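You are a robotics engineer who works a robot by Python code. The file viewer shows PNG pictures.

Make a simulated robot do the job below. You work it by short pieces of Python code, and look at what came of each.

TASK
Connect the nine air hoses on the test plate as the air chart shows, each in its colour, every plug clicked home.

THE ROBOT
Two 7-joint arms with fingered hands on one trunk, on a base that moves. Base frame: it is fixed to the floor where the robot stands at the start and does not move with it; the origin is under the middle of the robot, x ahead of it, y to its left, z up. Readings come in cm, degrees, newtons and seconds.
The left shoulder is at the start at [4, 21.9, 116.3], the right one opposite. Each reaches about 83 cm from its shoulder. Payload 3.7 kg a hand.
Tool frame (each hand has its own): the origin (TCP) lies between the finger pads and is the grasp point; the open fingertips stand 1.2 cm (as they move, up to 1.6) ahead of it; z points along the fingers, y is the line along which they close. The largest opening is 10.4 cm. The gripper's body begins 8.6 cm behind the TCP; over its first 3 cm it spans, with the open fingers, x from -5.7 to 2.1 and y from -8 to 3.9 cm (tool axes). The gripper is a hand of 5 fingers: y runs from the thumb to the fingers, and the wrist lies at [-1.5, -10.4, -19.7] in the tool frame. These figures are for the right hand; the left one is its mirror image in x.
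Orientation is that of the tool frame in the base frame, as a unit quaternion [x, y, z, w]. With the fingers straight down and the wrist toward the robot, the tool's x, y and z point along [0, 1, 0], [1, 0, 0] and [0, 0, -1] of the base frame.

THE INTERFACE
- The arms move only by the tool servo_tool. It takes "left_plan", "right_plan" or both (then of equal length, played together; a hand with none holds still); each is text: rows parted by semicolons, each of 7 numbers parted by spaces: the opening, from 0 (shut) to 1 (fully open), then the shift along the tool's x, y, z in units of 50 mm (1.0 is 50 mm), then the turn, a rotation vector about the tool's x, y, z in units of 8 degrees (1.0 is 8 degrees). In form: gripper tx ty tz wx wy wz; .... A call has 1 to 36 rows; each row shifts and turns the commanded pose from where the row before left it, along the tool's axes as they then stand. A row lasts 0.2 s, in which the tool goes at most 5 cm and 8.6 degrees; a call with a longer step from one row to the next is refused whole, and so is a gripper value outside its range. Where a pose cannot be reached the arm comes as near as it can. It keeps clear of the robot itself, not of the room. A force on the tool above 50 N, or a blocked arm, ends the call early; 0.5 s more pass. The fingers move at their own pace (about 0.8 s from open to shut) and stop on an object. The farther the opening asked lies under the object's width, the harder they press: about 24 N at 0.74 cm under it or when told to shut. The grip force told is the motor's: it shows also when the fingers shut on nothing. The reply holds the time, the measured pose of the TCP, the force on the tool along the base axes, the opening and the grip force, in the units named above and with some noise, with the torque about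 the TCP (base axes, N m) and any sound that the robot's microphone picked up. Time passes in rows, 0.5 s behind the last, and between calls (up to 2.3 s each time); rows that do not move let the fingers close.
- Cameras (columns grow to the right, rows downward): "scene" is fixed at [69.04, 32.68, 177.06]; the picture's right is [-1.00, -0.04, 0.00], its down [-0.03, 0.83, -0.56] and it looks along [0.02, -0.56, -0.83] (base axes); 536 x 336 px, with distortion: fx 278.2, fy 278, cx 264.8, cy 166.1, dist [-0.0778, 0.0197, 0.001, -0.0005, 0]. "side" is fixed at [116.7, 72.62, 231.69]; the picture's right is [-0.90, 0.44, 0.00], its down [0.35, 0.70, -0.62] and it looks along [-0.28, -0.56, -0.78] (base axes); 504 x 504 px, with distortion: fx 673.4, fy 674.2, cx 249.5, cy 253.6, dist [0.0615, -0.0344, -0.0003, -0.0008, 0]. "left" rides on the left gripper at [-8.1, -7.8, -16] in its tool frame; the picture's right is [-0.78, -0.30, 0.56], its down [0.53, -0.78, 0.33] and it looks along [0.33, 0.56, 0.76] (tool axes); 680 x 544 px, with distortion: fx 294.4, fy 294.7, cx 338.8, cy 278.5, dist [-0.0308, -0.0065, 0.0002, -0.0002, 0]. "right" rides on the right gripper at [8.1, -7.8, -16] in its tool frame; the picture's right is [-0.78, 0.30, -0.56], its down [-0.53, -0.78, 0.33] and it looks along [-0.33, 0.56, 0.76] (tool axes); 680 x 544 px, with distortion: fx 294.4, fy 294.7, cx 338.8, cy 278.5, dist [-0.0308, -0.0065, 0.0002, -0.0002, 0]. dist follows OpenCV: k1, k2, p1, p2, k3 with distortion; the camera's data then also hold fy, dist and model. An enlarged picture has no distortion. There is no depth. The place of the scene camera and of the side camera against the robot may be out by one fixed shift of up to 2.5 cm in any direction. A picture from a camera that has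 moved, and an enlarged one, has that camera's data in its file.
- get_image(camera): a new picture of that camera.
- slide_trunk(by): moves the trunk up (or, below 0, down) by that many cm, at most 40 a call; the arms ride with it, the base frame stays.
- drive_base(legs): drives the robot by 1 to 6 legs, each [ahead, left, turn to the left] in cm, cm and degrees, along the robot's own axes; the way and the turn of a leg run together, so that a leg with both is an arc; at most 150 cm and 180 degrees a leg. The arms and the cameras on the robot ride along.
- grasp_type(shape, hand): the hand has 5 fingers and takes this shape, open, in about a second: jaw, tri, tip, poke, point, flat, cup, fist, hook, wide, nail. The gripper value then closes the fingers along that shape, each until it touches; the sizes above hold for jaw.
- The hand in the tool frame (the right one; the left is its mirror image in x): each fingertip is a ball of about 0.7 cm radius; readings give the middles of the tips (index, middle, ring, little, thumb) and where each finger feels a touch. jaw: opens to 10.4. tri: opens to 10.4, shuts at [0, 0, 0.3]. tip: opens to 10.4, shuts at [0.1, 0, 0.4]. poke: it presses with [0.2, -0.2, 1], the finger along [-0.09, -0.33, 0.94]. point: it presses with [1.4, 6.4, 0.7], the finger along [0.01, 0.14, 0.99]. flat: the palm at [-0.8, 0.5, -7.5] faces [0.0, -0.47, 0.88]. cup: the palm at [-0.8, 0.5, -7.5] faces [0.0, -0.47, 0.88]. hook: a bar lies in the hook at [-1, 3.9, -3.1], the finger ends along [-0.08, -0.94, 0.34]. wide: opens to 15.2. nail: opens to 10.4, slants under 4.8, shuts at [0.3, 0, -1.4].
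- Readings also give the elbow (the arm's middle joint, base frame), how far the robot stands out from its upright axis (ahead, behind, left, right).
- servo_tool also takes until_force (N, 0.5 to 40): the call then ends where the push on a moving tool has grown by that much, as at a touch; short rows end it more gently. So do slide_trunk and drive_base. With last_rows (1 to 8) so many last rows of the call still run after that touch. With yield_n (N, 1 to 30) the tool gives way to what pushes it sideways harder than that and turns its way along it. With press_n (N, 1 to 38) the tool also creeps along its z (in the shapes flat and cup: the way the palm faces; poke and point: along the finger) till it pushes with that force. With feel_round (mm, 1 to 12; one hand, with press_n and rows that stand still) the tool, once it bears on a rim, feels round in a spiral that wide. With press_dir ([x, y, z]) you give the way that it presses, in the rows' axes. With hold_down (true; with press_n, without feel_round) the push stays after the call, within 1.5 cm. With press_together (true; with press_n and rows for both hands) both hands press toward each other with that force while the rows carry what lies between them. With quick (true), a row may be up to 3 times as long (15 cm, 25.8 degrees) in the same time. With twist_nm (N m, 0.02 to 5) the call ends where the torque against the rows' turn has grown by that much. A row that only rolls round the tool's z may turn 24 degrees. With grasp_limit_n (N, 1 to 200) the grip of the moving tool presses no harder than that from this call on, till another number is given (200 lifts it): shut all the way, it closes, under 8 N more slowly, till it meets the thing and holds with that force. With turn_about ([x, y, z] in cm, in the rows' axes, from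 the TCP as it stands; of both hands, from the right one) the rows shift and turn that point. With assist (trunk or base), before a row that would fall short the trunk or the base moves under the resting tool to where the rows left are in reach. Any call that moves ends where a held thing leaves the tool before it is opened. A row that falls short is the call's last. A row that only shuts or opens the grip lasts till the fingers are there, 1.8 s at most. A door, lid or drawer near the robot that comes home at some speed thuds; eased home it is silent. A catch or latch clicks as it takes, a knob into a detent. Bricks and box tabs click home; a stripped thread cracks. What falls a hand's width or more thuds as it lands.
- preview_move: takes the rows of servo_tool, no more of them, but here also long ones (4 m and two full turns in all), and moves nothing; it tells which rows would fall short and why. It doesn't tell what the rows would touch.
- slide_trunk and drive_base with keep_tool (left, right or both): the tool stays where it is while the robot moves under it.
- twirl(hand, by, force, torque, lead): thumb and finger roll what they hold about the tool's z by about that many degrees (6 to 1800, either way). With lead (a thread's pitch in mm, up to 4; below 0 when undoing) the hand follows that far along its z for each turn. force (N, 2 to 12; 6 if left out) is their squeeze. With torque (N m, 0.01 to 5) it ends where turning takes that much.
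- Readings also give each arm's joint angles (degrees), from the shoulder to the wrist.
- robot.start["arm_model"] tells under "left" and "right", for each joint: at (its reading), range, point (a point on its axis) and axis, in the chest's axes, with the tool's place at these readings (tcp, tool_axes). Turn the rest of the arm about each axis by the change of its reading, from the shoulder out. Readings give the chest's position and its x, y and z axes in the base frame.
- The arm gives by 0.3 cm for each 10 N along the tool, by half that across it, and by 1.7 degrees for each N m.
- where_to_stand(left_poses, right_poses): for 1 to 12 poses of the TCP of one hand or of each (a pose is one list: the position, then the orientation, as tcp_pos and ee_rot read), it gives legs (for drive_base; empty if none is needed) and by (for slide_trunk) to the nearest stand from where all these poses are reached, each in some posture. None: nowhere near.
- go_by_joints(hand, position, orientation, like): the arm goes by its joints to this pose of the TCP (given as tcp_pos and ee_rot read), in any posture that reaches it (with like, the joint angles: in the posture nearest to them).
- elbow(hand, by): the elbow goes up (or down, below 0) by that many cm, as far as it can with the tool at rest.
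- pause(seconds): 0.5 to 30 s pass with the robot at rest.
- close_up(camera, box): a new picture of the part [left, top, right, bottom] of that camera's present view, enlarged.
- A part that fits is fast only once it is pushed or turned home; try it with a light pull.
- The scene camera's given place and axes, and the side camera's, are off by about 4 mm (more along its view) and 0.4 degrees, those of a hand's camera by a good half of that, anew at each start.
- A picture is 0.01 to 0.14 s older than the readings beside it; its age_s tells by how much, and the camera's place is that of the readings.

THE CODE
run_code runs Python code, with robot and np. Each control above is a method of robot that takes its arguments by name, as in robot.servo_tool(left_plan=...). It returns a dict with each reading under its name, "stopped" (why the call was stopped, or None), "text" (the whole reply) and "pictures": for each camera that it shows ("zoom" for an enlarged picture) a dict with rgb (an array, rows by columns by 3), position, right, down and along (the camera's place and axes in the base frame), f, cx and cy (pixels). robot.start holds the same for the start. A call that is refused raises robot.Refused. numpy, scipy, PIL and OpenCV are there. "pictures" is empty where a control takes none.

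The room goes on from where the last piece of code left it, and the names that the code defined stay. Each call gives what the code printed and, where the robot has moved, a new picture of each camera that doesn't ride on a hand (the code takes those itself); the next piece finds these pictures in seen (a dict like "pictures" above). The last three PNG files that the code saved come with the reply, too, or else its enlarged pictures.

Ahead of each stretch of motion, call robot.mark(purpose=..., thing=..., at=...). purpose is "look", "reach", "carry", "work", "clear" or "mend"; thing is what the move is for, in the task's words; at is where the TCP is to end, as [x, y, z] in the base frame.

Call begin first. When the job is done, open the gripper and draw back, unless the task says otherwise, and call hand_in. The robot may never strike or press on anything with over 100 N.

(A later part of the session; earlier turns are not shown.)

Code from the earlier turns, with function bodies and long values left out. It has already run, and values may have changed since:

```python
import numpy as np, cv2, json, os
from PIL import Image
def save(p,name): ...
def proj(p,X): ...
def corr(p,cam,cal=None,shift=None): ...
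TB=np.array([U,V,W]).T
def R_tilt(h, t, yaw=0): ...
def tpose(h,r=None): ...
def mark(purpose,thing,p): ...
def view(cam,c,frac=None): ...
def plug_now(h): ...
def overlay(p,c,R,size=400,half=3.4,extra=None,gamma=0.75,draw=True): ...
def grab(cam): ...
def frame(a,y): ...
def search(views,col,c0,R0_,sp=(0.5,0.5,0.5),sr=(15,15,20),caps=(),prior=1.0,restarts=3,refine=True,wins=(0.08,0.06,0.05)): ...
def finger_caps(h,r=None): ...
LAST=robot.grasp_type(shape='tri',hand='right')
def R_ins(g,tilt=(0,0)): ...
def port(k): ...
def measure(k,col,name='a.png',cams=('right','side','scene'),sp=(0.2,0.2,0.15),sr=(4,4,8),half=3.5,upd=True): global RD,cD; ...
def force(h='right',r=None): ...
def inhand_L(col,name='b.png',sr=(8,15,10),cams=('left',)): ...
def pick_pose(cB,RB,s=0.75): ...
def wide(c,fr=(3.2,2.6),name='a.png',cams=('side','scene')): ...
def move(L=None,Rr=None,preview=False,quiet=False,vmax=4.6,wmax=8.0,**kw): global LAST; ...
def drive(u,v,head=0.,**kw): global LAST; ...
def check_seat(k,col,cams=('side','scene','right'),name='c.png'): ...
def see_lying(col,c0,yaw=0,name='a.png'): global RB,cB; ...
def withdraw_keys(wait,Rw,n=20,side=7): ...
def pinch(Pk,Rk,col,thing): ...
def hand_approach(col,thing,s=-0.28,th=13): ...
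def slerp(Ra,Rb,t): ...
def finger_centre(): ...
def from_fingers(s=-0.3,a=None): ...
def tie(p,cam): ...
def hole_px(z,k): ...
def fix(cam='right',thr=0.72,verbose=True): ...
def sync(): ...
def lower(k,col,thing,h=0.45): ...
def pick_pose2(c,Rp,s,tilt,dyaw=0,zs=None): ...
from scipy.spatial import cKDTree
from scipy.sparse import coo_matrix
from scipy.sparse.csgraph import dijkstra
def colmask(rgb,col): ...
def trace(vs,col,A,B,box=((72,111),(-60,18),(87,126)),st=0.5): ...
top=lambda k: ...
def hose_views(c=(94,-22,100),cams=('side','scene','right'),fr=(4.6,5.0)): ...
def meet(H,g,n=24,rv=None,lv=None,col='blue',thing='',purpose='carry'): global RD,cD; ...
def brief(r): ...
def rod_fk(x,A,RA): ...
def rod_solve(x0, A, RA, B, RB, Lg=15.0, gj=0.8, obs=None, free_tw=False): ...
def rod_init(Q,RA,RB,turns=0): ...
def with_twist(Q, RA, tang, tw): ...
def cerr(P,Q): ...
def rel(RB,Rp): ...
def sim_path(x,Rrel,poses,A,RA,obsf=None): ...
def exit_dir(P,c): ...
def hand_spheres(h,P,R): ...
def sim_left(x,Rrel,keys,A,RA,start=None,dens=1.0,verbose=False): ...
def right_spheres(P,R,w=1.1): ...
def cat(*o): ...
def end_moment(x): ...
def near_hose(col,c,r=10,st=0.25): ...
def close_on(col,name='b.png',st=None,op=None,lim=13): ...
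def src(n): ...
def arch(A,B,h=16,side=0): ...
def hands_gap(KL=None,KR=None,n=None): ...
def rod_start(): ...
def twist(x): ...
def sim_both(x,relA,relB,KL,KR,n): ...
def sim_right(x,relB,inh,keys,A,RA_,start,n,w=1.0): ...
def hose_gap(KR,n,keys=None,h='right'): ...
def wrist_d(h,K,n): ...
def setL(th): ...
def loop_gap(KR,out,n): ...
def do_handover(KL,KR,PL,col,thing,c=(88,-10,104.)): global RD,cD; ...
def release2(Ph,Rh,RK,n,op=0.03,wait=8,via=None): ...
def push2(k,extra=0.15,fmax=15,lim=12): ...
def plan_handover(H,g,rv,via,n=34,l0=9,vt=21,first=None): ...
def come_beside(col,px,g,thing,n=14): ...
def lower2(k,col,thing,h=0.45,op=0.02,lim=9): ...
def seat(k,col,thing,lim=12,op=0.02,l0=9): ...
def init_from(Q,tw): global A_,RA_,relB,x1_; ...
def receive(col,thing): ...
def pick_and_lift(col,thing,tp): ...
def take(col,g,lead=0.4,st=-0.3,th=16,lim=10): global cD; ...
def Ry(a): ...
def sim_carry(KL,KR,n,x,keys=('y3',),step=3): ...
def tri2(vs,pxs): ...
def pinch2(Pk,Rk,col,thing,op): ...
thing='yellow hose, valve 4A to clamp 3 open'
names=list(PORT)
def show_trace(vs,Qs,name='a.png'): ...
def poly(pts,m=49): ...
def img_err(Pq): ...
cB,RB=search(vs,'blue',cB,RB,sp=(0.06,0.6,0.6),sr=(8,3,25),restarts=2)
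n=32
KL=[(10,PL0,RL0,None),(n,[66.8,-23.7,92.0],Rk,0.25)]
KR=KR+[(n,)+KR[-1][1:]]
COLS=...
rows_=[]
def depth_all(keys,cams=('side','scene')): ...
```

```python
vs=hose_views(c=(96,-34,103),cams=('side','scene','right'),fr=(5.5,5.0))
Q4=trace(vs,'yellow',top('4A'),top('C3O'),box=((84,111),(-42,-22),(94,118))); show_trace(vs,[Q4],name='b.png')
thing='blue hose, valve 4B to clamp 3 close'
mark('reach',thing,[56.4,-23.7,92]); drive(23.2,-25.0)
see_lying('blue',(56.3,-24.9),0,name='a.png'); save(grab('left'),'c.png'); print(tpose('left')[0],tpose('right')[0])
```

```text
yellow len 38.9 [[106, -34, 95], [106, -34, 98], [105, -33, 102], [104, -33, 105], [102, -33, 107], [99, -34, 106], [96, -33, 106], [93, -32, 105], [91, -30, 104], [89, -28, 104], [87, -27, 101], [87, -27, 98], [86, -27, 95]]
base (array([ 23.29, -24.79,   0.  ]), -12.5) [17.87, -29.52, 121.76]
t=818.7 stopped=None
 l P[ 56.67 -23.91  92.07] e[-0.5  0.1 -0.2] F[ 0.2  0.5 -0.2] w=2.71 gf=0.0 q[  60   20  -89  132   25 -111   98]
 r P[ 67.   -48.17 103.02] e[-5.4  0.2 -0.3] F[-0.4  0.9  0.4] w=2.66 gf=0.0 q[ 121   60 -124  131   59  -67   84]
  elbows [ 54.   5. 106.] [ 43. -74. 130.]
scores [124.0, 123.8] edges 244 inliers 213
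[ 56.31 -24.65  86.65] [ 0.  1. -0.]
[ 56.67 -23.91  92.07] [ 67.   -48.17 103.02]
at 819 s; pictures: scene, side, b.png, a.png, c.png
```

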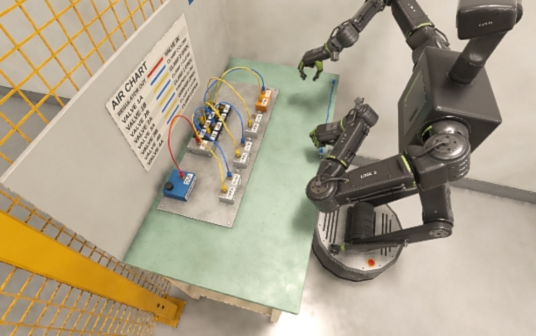

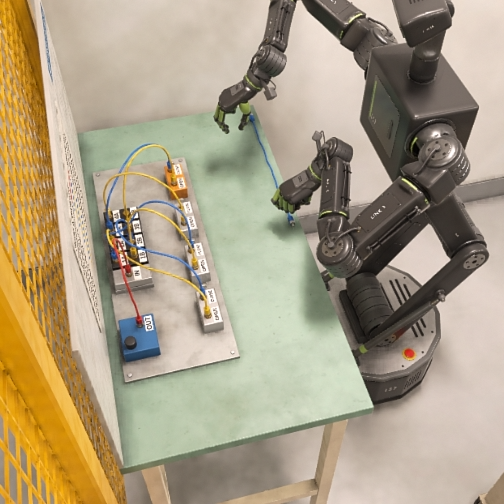

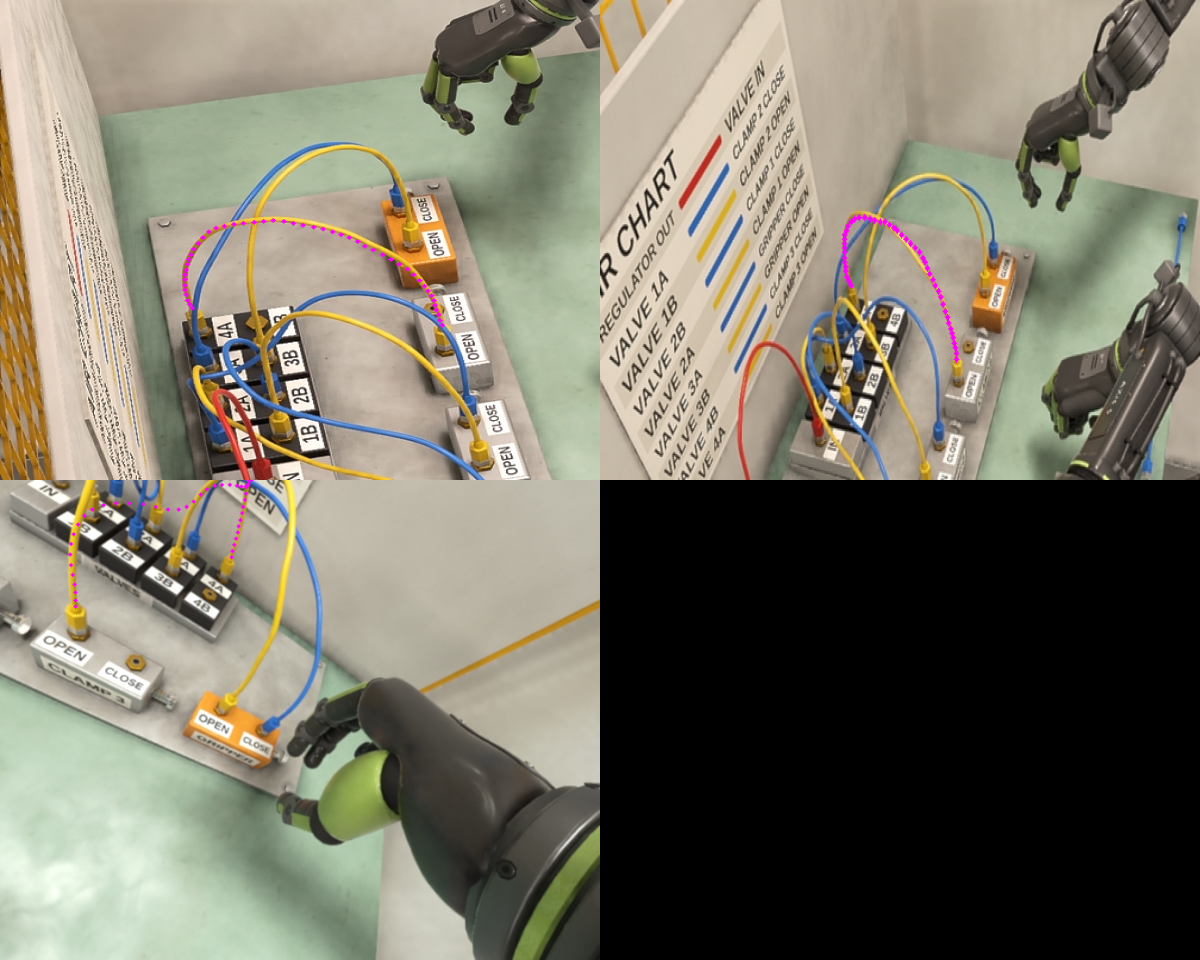

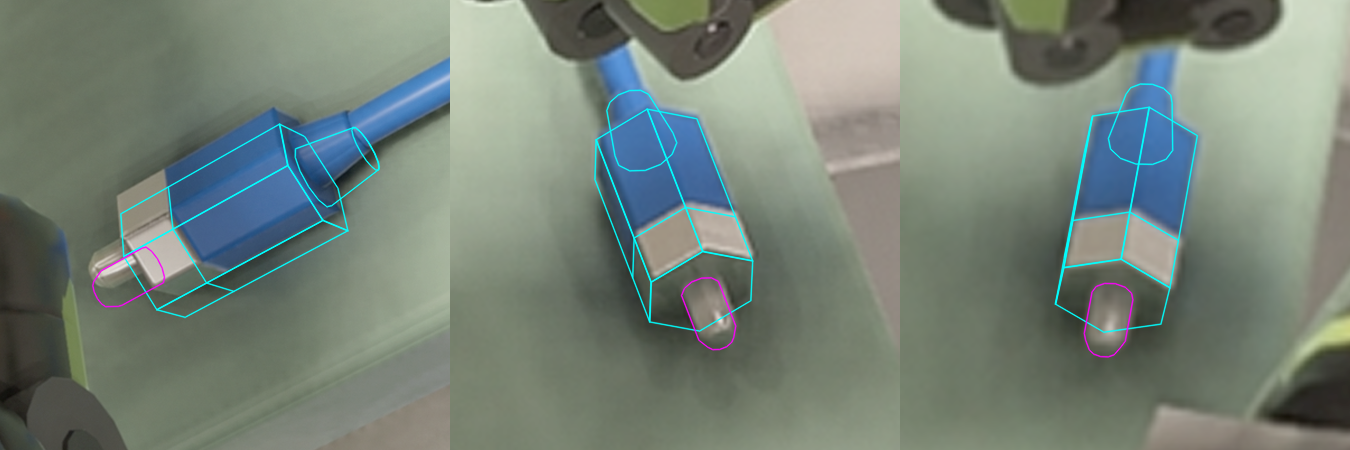

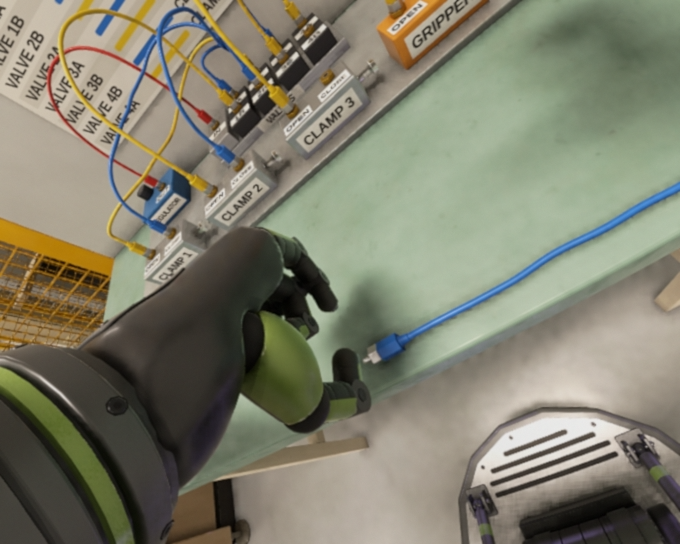

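```python
v=view('left',cB); c_,R_=search([v],'blue',cB+[0.25,0,0],RB,sp=(0.06,0.4,0.4),sr=(8,3,25),restarts=3,caps=finger_caps('left'))
d=TB.T@grab('left')['position']-c_; c2=c_+d*(86.65-c_[2])/d[2]; print(c_,c2,R_[:,2],cB)
im1=overlay(v,c_,R_,500,4.5)
pl=corr(grab('left'),'left'); im=np.asarray(pl['rgb']).astype(np.uint8).copy()
for u in (54.3,):
    for p in proj(pl,np.array([[u,vv,86.] for vv in np.arange(-50,-15,1.5)])@TB.T): cv2.circle(im,tuple(int(a) for a in p),1,(255,0,255),-1)
Image.fromarray(np.hstack([im1,cv2.resize(im[260:460,300:550],(625,500),interpolation=cv2.INTER_CUBIC)])).save('a.png'); print(np.array(LAST['left_fingertips'])[[0,4]])
```

```text
scores [61.0, 60.9, 60.8] edges 137 inliers 137
[ 56.69 -24.57  86.32] [ 56.57 -24.68  86.65] [0.   1.   0.02] [ 56.31 -24.65  86.65]
[[-0.17  1.96 -1.38]
 [-0.16 -2.11 -1.48]]
at 819 s; pictures: a.png
```

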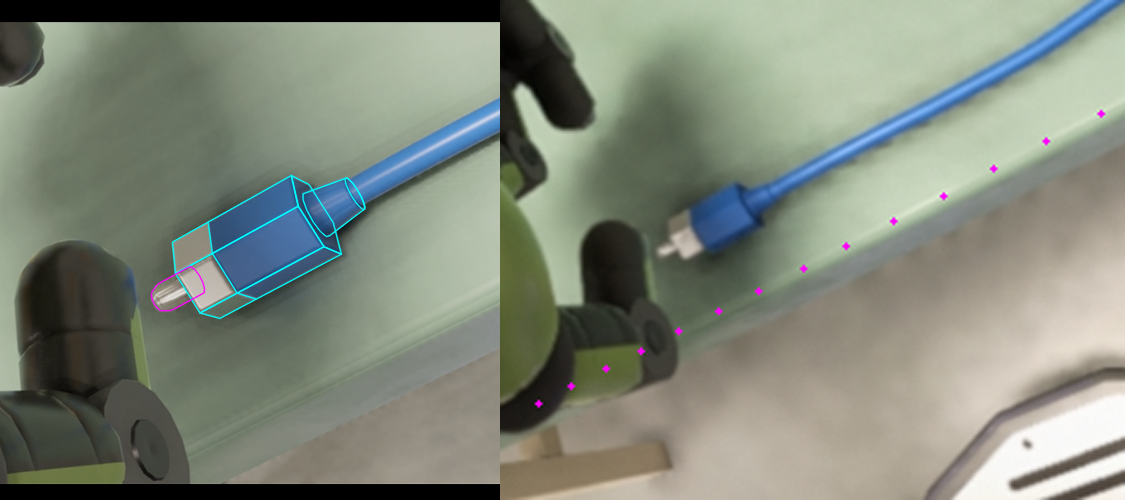

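```python
cB,RB=c2.copy(),R_.copy(); Pk,Rk=pick_pose(cB,RB,s=0.85); Pk=Pk+[0.1,0,0]; print(Pk)
K=[(7,Pk+[0,0,0.7],Rk,0.25)]
if move(L=K,preview=True):
    mark('reach',thing,[Pk[0],Pk[1],85.3]); move(L=K,quiet=True); print(tpose('left')[0],force('left'),LAST['left_joint angles'],LAST['left_elbow'])
    v=view('left',cB); c_,R_=search([v],'blue',cB,RB,sp=(0.06,0.2,0.2),sr=(5,3,15),restarts=2,caps=finger_caps('left')); P,R=tpose('left'); print(c_,R.T@(c_-P))
    Image.fromarray(overlay(v,c_,R_,500,4)).save('b.png')
    if abs((R.T@(c_-P))[1])<0.35: pinch(Pk,Rk,'blue',thing)
```

```text
[ 56.67 -23.58  86.  ]
7 rows: every row is in reach
[ 56.86 -23.43  86.61] [0.25 0.26 0.4 ] [54.9, 22.0, -94.5, 127.8, 16.3, -103.9, 98.4] [52.45, -4.54, 104.43]
scores [48.4, 48.1] edges 116 inliers 111
[ 56.47 -24.67  86.34] [-1.24 -0.38  0.27]
at 820 s; pictures: scene, side, b.png
```

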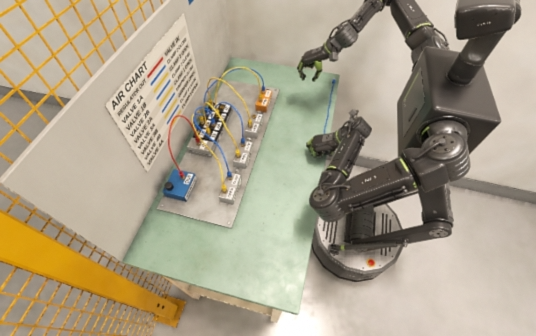

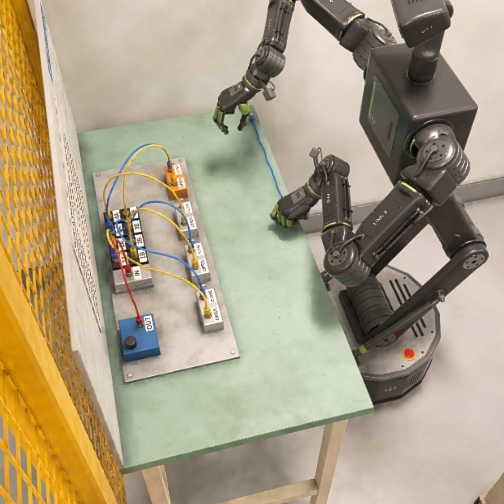

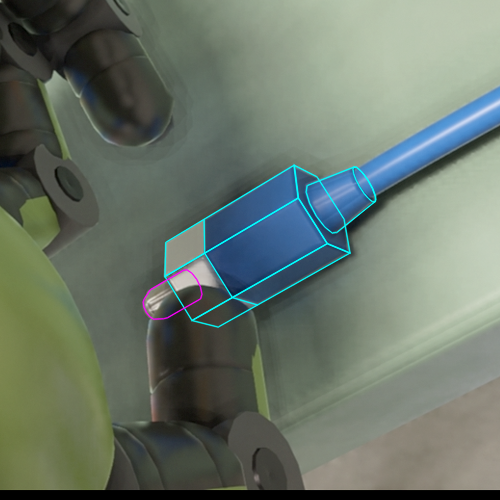

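```python
d=TB.T@grab('left')['position']-c_; cB=c_+d*(86.65-c_[2])/d[2]; RB=R_; print(cB,RB[:,2])
Pk,Rk=pick_pose(cB,RB,s=0.85); Pk=Pk+[0.08,0,0]; print(Pk)
pinch(Pk,Rk,'blue',thing)
```

```text
[ 56.32 -24.8   86.65] [0.   1.   0.02]
[ 56.41 -23.7   86.  ]
[ 56.26 -23.86  85.32] [-0.8  -0.58  2.3 ] stopped in row 4 (left hand): the force on the tool changed by as much as was asked; the commanded pose now lies on the row's line, as far along as the tool got
[ 56.26 -23.75  85.22] w 1.03 13.9 [-0.42  1.02 -1.45 -0.28 -1.4  -1.53]
scores [43.9, 43.8] edges 95 inliers 88
left in hand [-0.98  0.05 -1.35] theta 90.6 swivel 1.5 axis [0.03 1.   0.01]
at 823 s; pictures: scene, side, a.png
```

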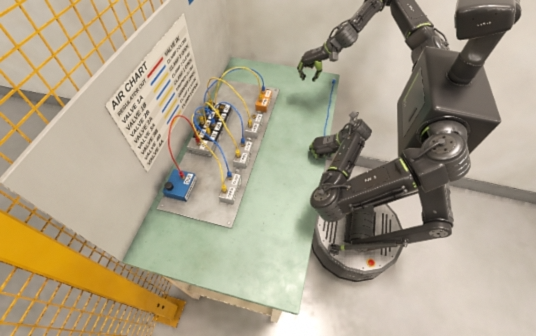

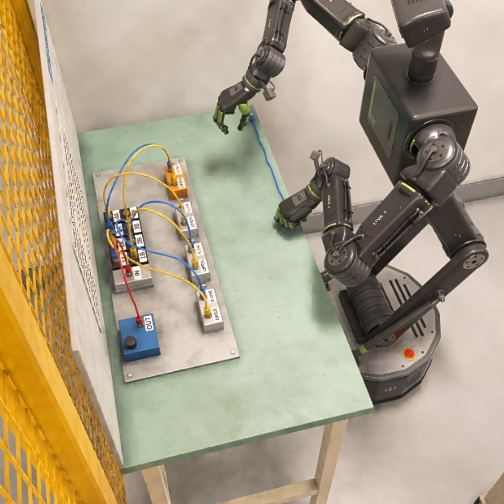

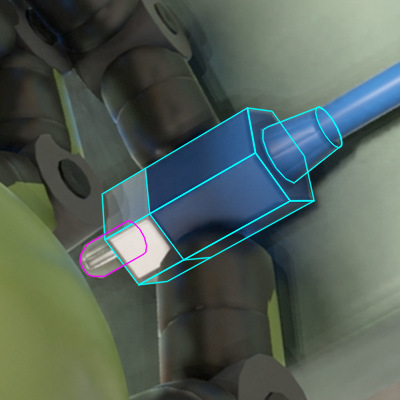

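```python
P,R=tpose('left'); tp=np.array([66.5,-11,131.1]); d=tp-P
K=[(3,P+[0.4,0,1.8],R_tilt('left',3,0),None),(8,P+d*[0.45,0.1,0.22],R_tilt('left',0.4*52,-3),None),(15,P+d*[0.88,0.55,0.62],R_tilt('left',0.8*52,-7),None),(22,P+d*[1,0.95,0.93],R_tilt('left',0.98*52,-8),None),(28,tp,R_tilt('left',52,-8),None)]
print(hands_gap(K),wrist_d('left',K,28))
if hands_gap(K).min()>3 and move(L=K,preview=True):
    mark('carry',thing,tp); move(L=K,grasp_limit_n=30); print(np.array(LAST['left_fingertips'])[[0,4]].ravel()); inhand_L('blue',name='a.png',sr=(8,25,10)); wide((65,-22,102),fr=(3.5,3.0),name='b.png')
```

```text
[18.1 17.9 17.3 16.7 15.7 14.4 12.5 10.6  9.   7.8  7.   5.7  4.5  3.8  3.7  4.1  5.   6.3  7.8  9.4 11.  12.2 13.1 13.7 14.3 14.8 15.2 15.5 15.6] [29. 29. 30. 30. 30. 31. 32. 33. 34. 34. 35. 36. 36. 37. 37. 38. 38. 39. 40. 40. 41. 42. 42. 43. 43. 43. 44. 44. 44.]
28 rows: every row is in reach
t=829.6 stopped=None
 l P[ 66.44 -10.93 131.22] e[-7.9 51.8 -0.4] F[-0.4  0.  -1.6] w=0.71 gf=23.8 q[ 150   16 -111  106   89 -102   45]
 r P[ 67.09 -48.21 103.08] e[-5.4  0.3 -0.3] F[-0.5 -0.7 -0.3] w=2.66 gf=0.1 q[ 121   60 -124  131   59  -67   84]
  | left_touch: [[-0.31, 0.64, -1.42], -, -, -, [-0.28, -0.95, -1.47]]
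  elbows [ 44.   4. 148.] [ 43. -74. 130.]
  off target {'left': array([-0.06,  0.07,  0.12])}
[-0.34  0.88 -1.42 -0.31 -1.29 -1.52]
scores [43.2, 41.9] edges 78 inliers 74
left in hand [-1.02  0.01 -1.28] theta 91.0 swivel 4.1 axis [0.15 0.59 0.8 ]
at 830 s; pictures: scene, side, a.png, b.png
```

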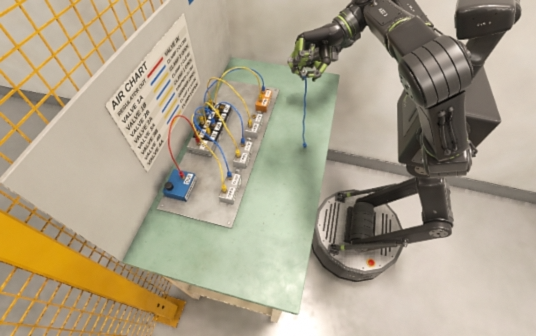

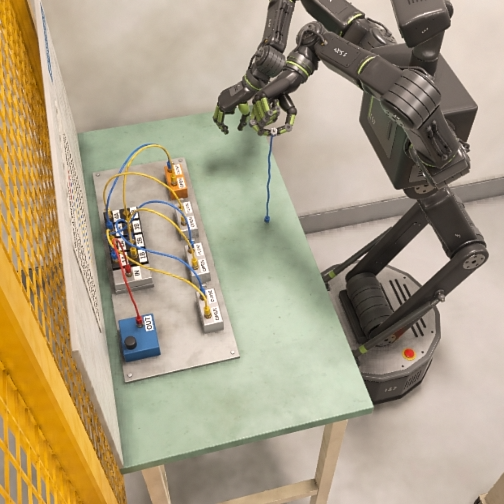

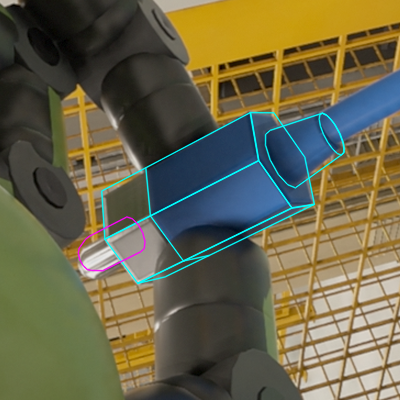

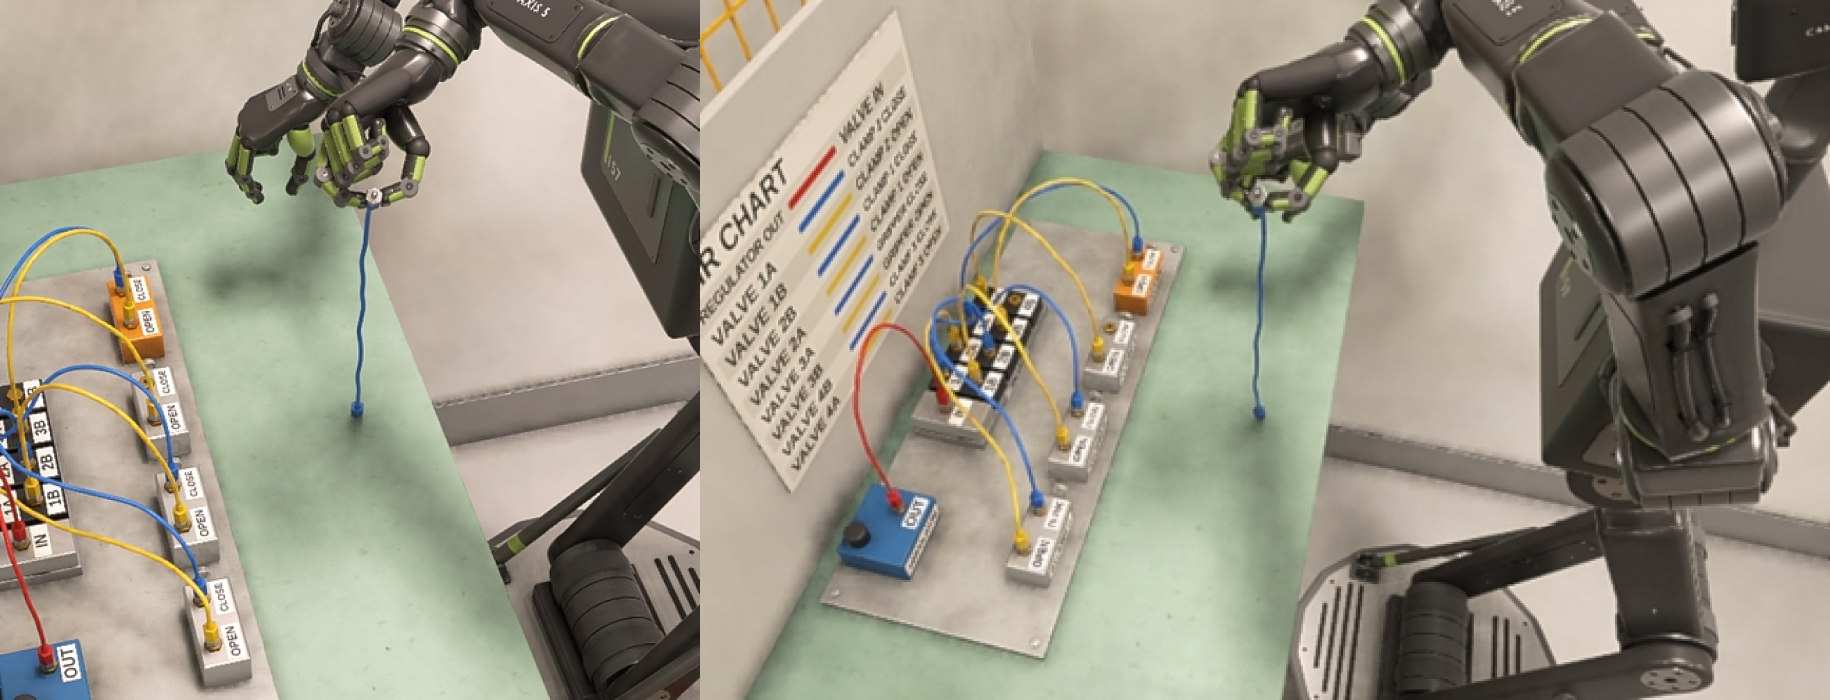

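```python
print(come_beside('blue',(266.5,219),-15,thing))
```

```text
[ 63.34 -25.12  88.4 ]
scores [70.8, 70.8] edges 158 inliers 123
plug [ 63.24 -25.05  88.58] [-0.1  -0.37 -0.93] in hand [22.63 -6.08 14.57] [-0.38 -0.07  0.92] tips in plug frame [array([-22.7 ,  14.  ,  -5.41]), array([-24.21,  14.49,  -4.71]), array([-24.48,  10.37,  -4.91])]
[ 63.18 -24.89  89.17] [-0.03 -0.11 -0.99]
11.6 29.0
14 rows: every row is in reach
t=833.6 stopped=None
 l P[ 66.47 -10.8  131.14] e[-8.  51.6 -0.4] F[-0.3  0.4  0. ] w=0.66 gf=23.8 q[ 150   16 -111  106   89 -102   46]
 r P[ 62.84 -27.19  93.83] e[-15.   -6.3   0. ] F[-0.4 -0.5  0.1] w=2.66 gf=0.0 q[ 100    8 -116  118   60  -91  127]
  | left_touch: [[-0.18, 0.63, -1.41], -, -, -, [-0.18, -0.89, -1.38]]
  elbows [ 44.   4. 148.] [ 59. -50. 127.]
  off target {'right': array([ 0.25, -0.1 ,  0.06])}
scores [95.5, 95.5] edges 223 inliers 195
plug [ 63.25 -24.58  88.47] [-0.09 -0.43 -0.9 ] in hand [ 3.19 -0.28  5.04] [-0.33  0.03  0.94] tips in plug frame [array([-3.37,  2.88, -3.55]), array([-4.96,  3.15, -2.92]), array([-4.79, -0.95, -3.46])]
True
at 834 s; pictures: scene, side, c.png, a.png, b.png
```

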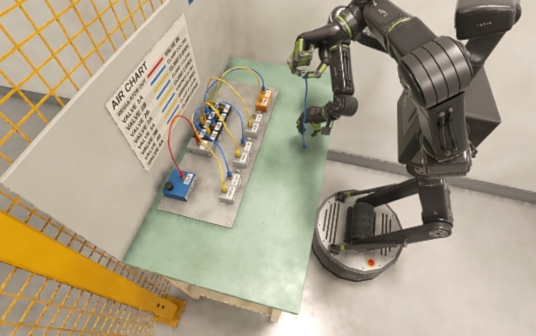

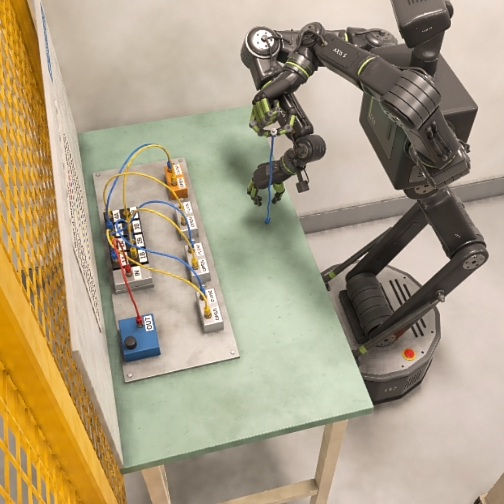

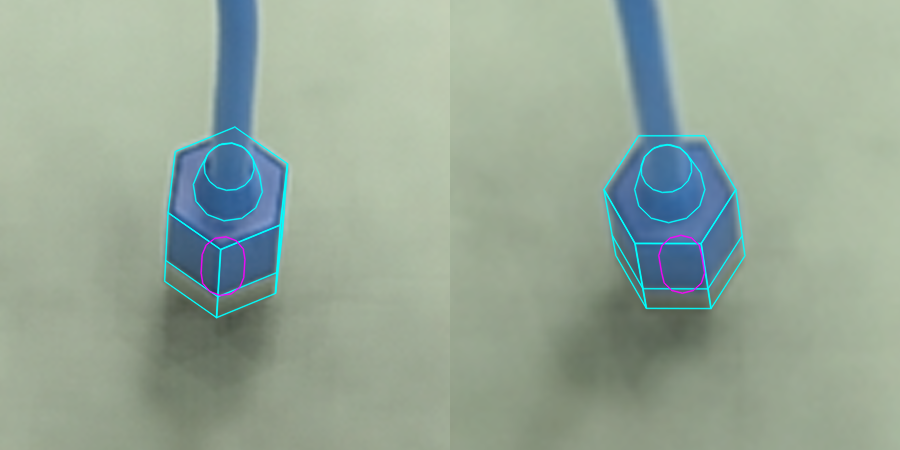

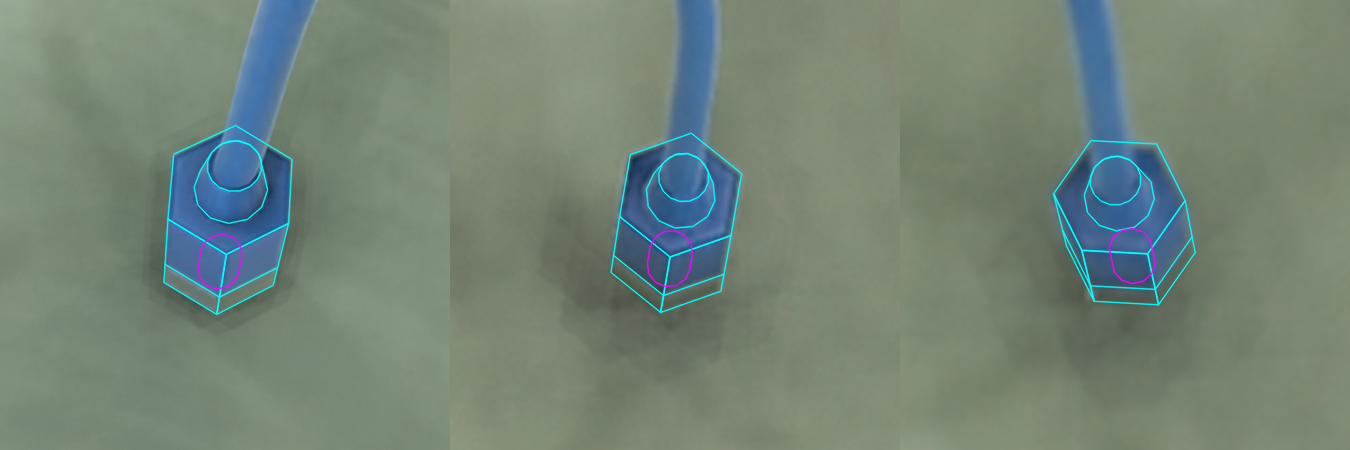

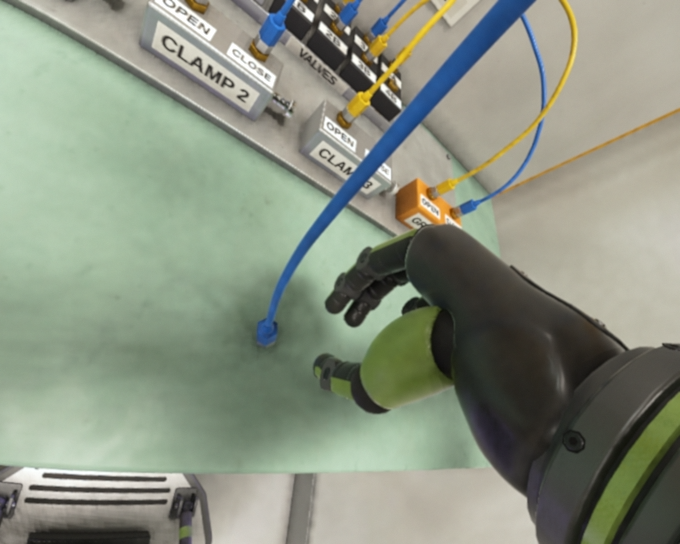

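```python
print(take('blue',-15)); save(grab('right'),'c.png')
```

```text
scores [84.2, 84.0] edges 125 inliers 109
plug [ 63.31 -24.25  88.36] [-0.08 -0.47 -0.88] in hand [-0.18  0.4   0.76] [-0.32  0.01  0.95] tips in plug frame [array([ 1.07,  1.23, -0.77]), array([-0.55,  1.54, -0.29]), array([-0.43, -2.16, -0.68])]
at tips [-0.05  0.4 ] s -0.42 axis [-0.32  0.01  0.95]
at tips [-0.05  0.4 ] s -0.42 axis [-0.32  0.01  0.95]
t=837.7 stopped=None
 l P[ 66.47 -10.76 131.13] e[-8.  51.6 -0.4] F[-0.   0.2 -0.3] w=0.66 gf=23.5 q[ 150   16 -111  105   89 -102   45]
 r P[ 63.16 -23.96  88.91] e[-14.3  -9.5  -1.3] F[-0.2  0.2  0.4] w=0.83 gf=7.0 q[  93   -1 -118  107   57  -92  126]
  | left_touch: [[-0.26, 0.61, -1.45], -, -, -, [-0.27, -0.82, -1.4]]
  | right_touch: [[0.48, 0.84, 0.19], [-0.6, 0.75, 0.71], -, -, [0.13, -0.43, 0.35]]
  elbows [ 44.   4. 148.] [ 59. -45. 122.]
  off target {'right': array([ 0.  ,  0.03, -0.08])}
no ports
scores [37.5, 37.5] edges 97 inliers 74
plug [ 63.41 -24.32  88.25] [-0.12 -0.41 -0.9 ] in hand [-0.17  0.32  0.7 ] [-0.28 -0.04  0.96] tips in plug frame [array([ 1.01,  0.37, -0.75]), array([-0.69,  0.96, -0.12]), array([-0.15, -1.4 , -0.42])]
at tips [-0.07  0.33] s -0.35 axis [-0.28 -0.04  0.96]
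[ 0.9   0.92  0.25 -0.99  1.11  0.37  0.11 -1.07  0.29]
True
at 838 s; pictures: scene, side, a.png, b.png, c.png
```

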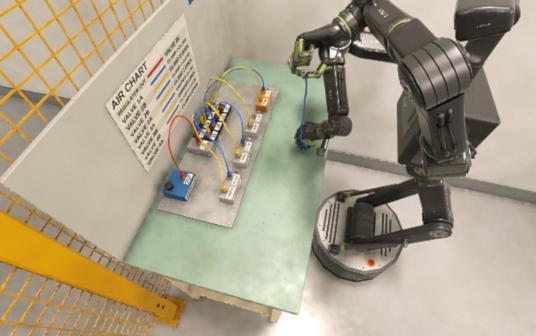

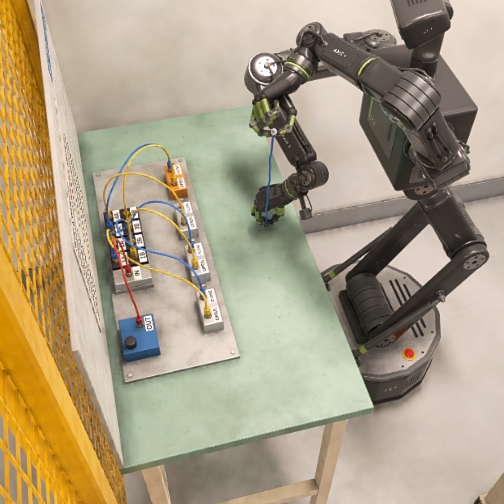

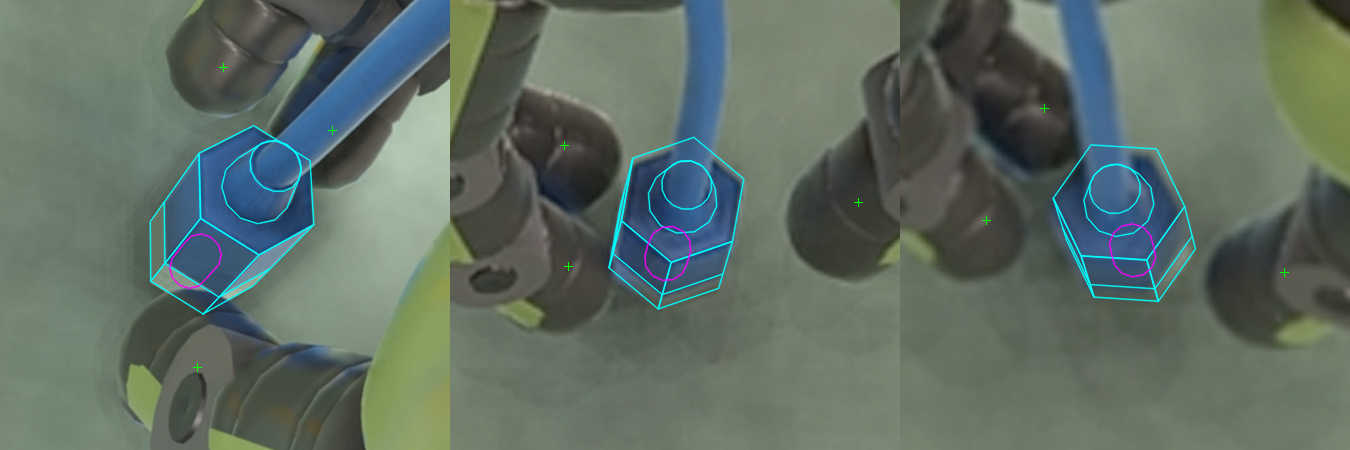

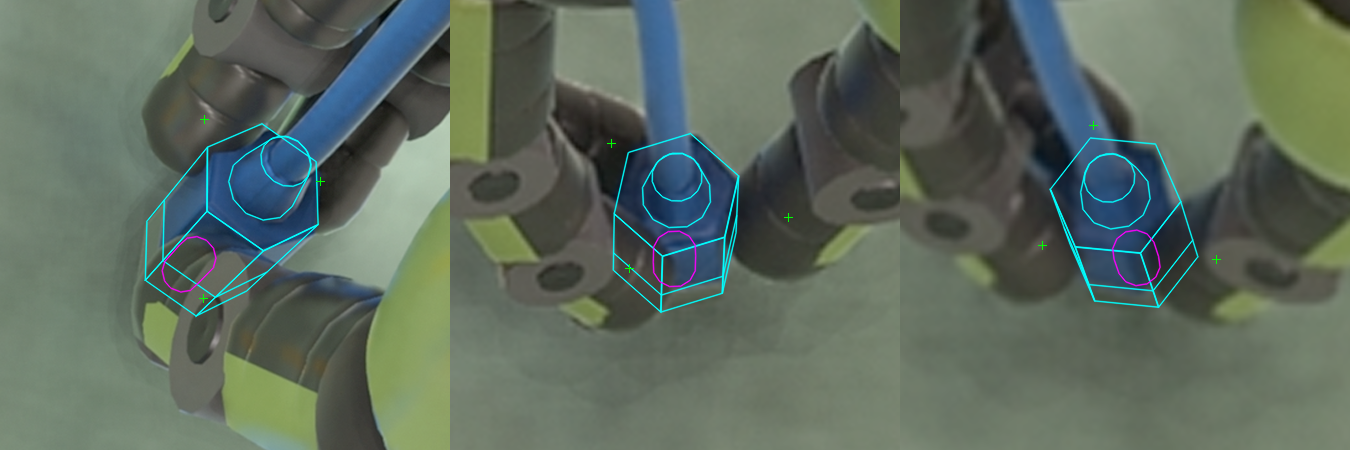

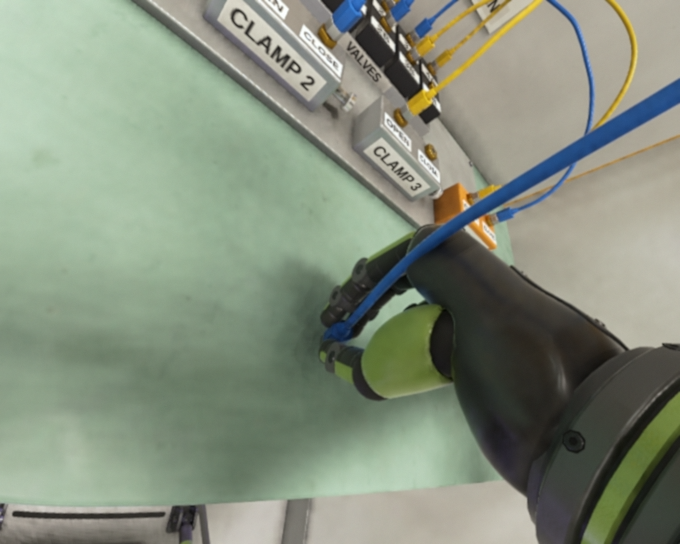

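```python
x0_,relA,relB=rod_start()
P,R=tpose('right'); PL0,RL0=tpose('left'); Ri=R_ins(12); n=14
RL1=Ry(-18)@R_tilt('left',36,5)
KR=[(4,P+[0.5,-3,5],slerp(R,Ri,0.12),None),(n,[66,-44,101.5],slerp(R,Ri,0.5),None)]
KL=[(4,PL0+[0.1,-2.5,1.2],RL0,None),(n,[67.5,-22.5,131.5],slerp(RL0,RL1,0.35),None)]
xe,_=sim_carry(KL,KR,n,x0_,keys=('y3',),step=2); print(hands_gap(KL,KR).min(),wrist_d('right',KR,n).min())
if move(L=KL,Rr=KR,preview=True):
    mark('carry',thing,np.array(KR[-1][1])+[10.4,0,0]); move(L=KL,Rr=KR)
    if LAST['stopped'] is None: drive(33.7,-25.0); fix(thr=0.6); measure('4B','blue',name='a.png'); save(grab('right'),'b.png'); save(grab('left'),'c.png')
```

```text
[ 63. -25.  91.] d 43 {'y3': 28.8} [[65, -21, 97], [66, -16, 104], [66, -15, 113], [65, -17, 122], [66, -14, 130]]
[ 64. -27.  94.] d 41 {'y3': 27.1} [[65, -23, 99], [66, -16, 105], [66, -15, 114], [66, -17, 122], [66, -16, 131]]
[ 64. -30.  96.] d 39 {'y3': 25.0} [[65, -26, 101], [66, -18, 105], [66, -16, 114], [66, -19, 122], [66, -18, 131]]
[ 65. -34.  98.] d 38 {'y3': 22.6} [[66, -30, 103], [67, -21, 106], [67, -18, 114], [66, -21, 122], [67, -20, 131]]
[ 65. -39. 100.] d 37 {'y3': 20.9} [[66, -35, 105], [67, -26, 106], [68, -21, 113], [67, -23, 122], [67, -23, 131]]
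[ 66. -43. 101.] d 37 {'y3': 20.3} [[67, -38, 106], [68, -29, 107], [68, -24, 113], [68, -26, 122], [67, -25, 130]]
[ 66. -44. 102.] d 37 {'y3': 20.2} [[67, -40, 106], [68, -31, 107], [69, -25, 113], [68, -26, 122], [67, -25, 130]]
9.4 28.0
14 rows: every row is in reach
t=841.4 stopped=None
 l P[ 67.51 -22.58 131.58] e[ 2.6 46.1 -9.4] F[-0.5 -0.6 -0.8] w=0.67 gf=24.2 q[ 144   -2 -105   86   88 -107   54]
 r P[ 66.06 -44.28 101.57] e[-1.1  3.  -0.5] F[-0.   0.1 -1.1] w=0.74 gf=8.6 q[ 115   57 -120  134   55  -65   88]
  | left_touch: [[-0.38, 0.55, -1.55], -, -, -, [-0.28, -0.83, -1.38]]
  | right_touch: [[0.6, 0.82, 0.04], [-0.43, 0.84, 0.49], -, -, [0.2, -0.47, 0.31]]
  elbows [ 47.  -6. 147.] [ 45. -73. 129.]
  off target {'left': array([ 0.01, -0.08,  0.08]), 'right': array([ 0.06, -0.28,  0.07])}
base (array([ 34.35, -25.2 ,   0.  ]), -12.6) [28.44, -32.13, 121.86]
t=843.3 stopped=None
 l P[ 77.93 -22.66 131.63] e[ 2.9 45.9 -9.7] F[0.  0.4 0.2] w=0.67 gf=23.7 q[ 144   -2 -105   86   88 -107   54]
 r P[ 76.55 -44.28 101.6 ] e[-1.1  3.  -0.4] F[0.2 1.  0.2] w=0.74 gf=8.5 q[ 115   57 -120  134   55  -66   89]
  | left_touch: [[-0.38, 0.6, -1.49], -, -, -, [-0.43, -0.96, -1.45]]
  | right_touch: [[0.63, 0.77, 0.09], [-0.54, 0.85, 0.59], -, -, [0.2, -0.55, 0.4]]
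  elbows [ 57.  -6. 147.] [ 56. -73. 129.]
fix right [-0.04  0.01 -0.04] raw-cam [ 0.15 -0.05 -0.04] {'4B': (0.92, 0.02), 'C3C': (0.9, 0.0)}
scores [63.1, 63.1] edges 144 inliers 117
axis [-0.12 -0.19 -0.98] in hand [-0.07  0.25  0.57] [-0.24 -0.12  0.96] tip-port [-24.52 -10.41   6.77]
at 844 s; pictures: scene, side, a.png, b.png, c.png
```

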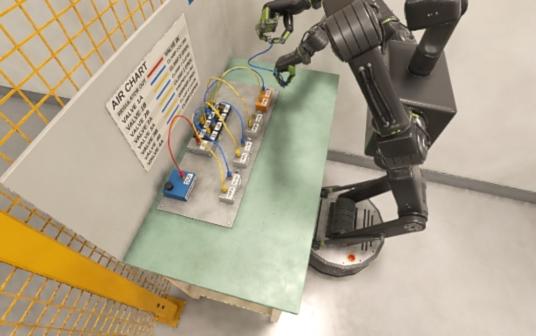

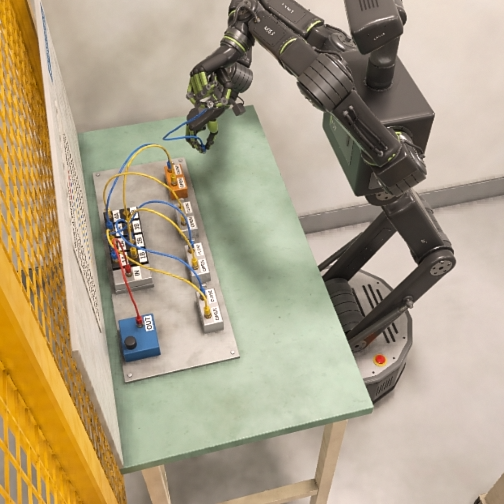

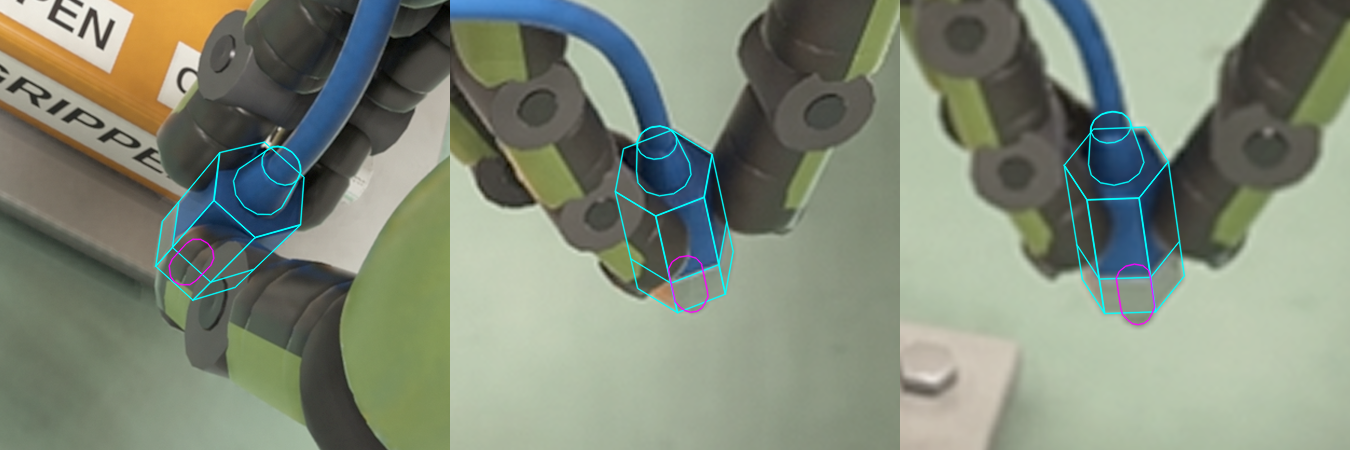

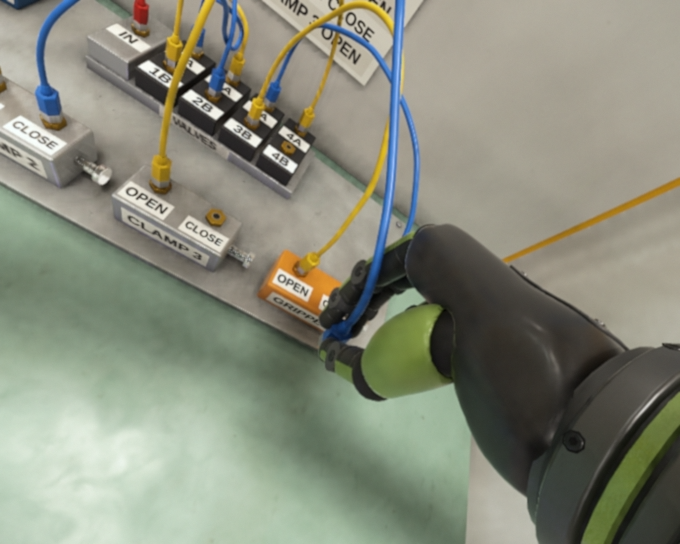

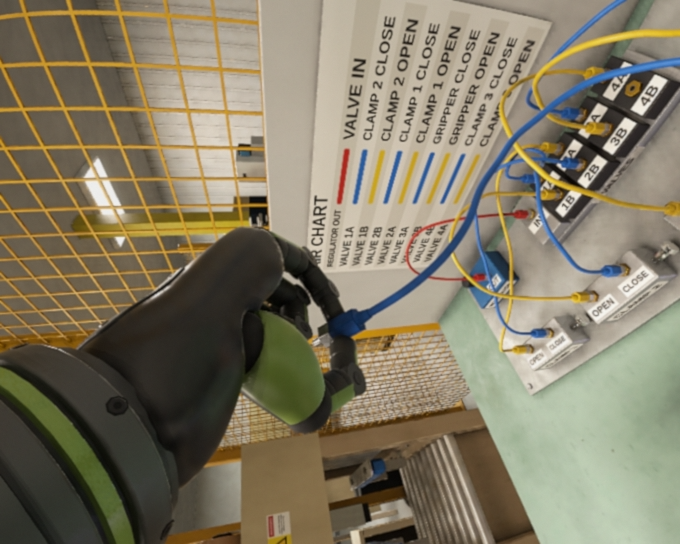

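```python
inhand_L('blue',name=None,sr=(8,25,10))
cA,RpA=plug_now('right'); cL,RpL=plug_now('left'); A=cA-1.7*RpA[:,2]; B=cL-1.7*RpL[:,2]
vs=hose_views(c=(92,-34,108),cams=('side','scene','right','left'),fr=(3.8,3.6))
Qb=trace(vs,'blue',A,B,box=((72,92),(-50,-18),(101,134)))
def trace3(vs,col,A,B,box,st=0.5,need=2):
    G=np.stack(np.meshgrid(*[np.arange(a,b,st) for a,b in box],indexing='ij'),-1).reshape(-1,3); W=G@TB.T; D=[]
    for p in vs:
        dt=cv2.distanceTransform((~colmask(p['rgb'],col)).astype(np.uint8),cv2.DIST_L2,5); zz=(W-p['position'])@p['along']
        ok=zz>3; uv=np.full((len(G),2),-1.); uv[ok]=proj(p,W[ok]); H_,W_=dt.shape
        ok&=(uv[:,0]>=0)&(uv[:,0]<W_-1)&(uv[:,1]>=0)&(uv[:,1]<H_-1); d=np.full(len(G),0.25)
        d[ok]=np.minimum(dt[uv[ok,1].round().astype(int),uv[ok,0].round().astype(int)]*zz[ok]/p['f'],1.5); D.append(d)
    D=np.sort(np.array(D),0); keep=D[1]<0.2; X=np.vstack([A,B,G[keep]]); cost=np.r_[0.3,0.3,0.15+2*D[:,keep].sum(0)]
    pr=cKDTree(X).query_pairs(2.5,output_type='ndarray'); L=np.linalg.norm(X[pr[:,0]]-X[pr[:,1]],axis=1)
    w=L*(cost[pr[:,0]]+cost[pr[:,1]])/2*(1+4*np.maximum(L-0.9,0))+1e-6
    d,pre=dijkstra(coo_matrix((w,(pr[:,0],pr[:,1])),shape=(len(X),)*2),directed=False,indices=0,return_predecessors=True)
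    if not np.isfinite(d[1]): print(col,'no path'); return None
    i=1; path=[1]
    while i: i=pre[i]; path.append(i)
    Q=X[path[::-1]]; s=np.r_[0,np.cumsum(np.linalg.norm(np.diff(Q,axis=0),axis=1))]; t=np.linspace(0,s[-1],49)
    Q=np.array([np.interp(t,s,Q[:,j]) for j in range(3)]).T
    for _ in range(4): Q[1:-1]=0.5*Q[1:-1]+0.25*(Q[:-2]+Q[2:])
    print(col,'len %.1f'%np.linalg.norm(np.diff(Q,axis=0),axis=1).sum(),Q[::4].round(0).astype(int).tolist()); return Q
Q4=trace3(vs,'yellow',top('4A'),top('C3O'),box=((84,111),(-42,-22),(94,118)))
Q3=trace3(vs,'yellow',top('3B'),top('GO'),box=((84,104),(-48,-26),(94,118)))
Q3b=trace3(vs,'blue',top('3A'),top('GC'),box=((84,109),(-52,-26),(94,118)))
show_trace(vs,[Qb,Q4,Q3,Q3b])
```

```text
scores [42.7, 41.7] edges 76 inliers 74
left in hand [-1.08  0.04 -1.23] theta 91.0 swivel 2.9 axis [0.01 0.68 0.73]
blue len 40.3 [[77, -44, 103], [78, -43, 106], [80, -42, 108], [82, -40, 110], [85, -39, 111], [87, -37, 113], [87, -35, 116], [86, -34, 118], [85, -32, 121], [82, -30, 123], [80, -29, 125], [79, -27, 128], [78, -25, 130]]
yellow len 42.0 [[106, -34, 95], [106, -34, 98], [105, -33, 102], [104, -33, 105], [102, -32, 108], [100, -30, 110], [97, -29, 110], [94, -28, 110], [91, -27, 108], [89, -27, 105], [88, -27, 102], [87, -27, 98], [86, -27, 95]]
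yellow len 41.7 [[101, -29, 95], [101, -29, 98], [101, -30, 101], [100, -31, 104], [99, -33, 107], [97, -34, 110], [95, -36, 111], [92, -38, 110], [90, -40, 108], [88, -41, 105], [87, -42, 102], [86, -42, 99], [86, -42, 95]]
blue len 42.1 [[106, -29, 95], [106, -29, 99], [105, -30, 102], [103, -32, 104], [101, -34, 106], [99, -37, 107], [97, -40, 107], [95, -43, 106], [93, -45, 104], [90, -47, 103], [88, -47, 101], [87, -47, 98], [86, -48, 95]]
at 844 s; pictures: a.png
```

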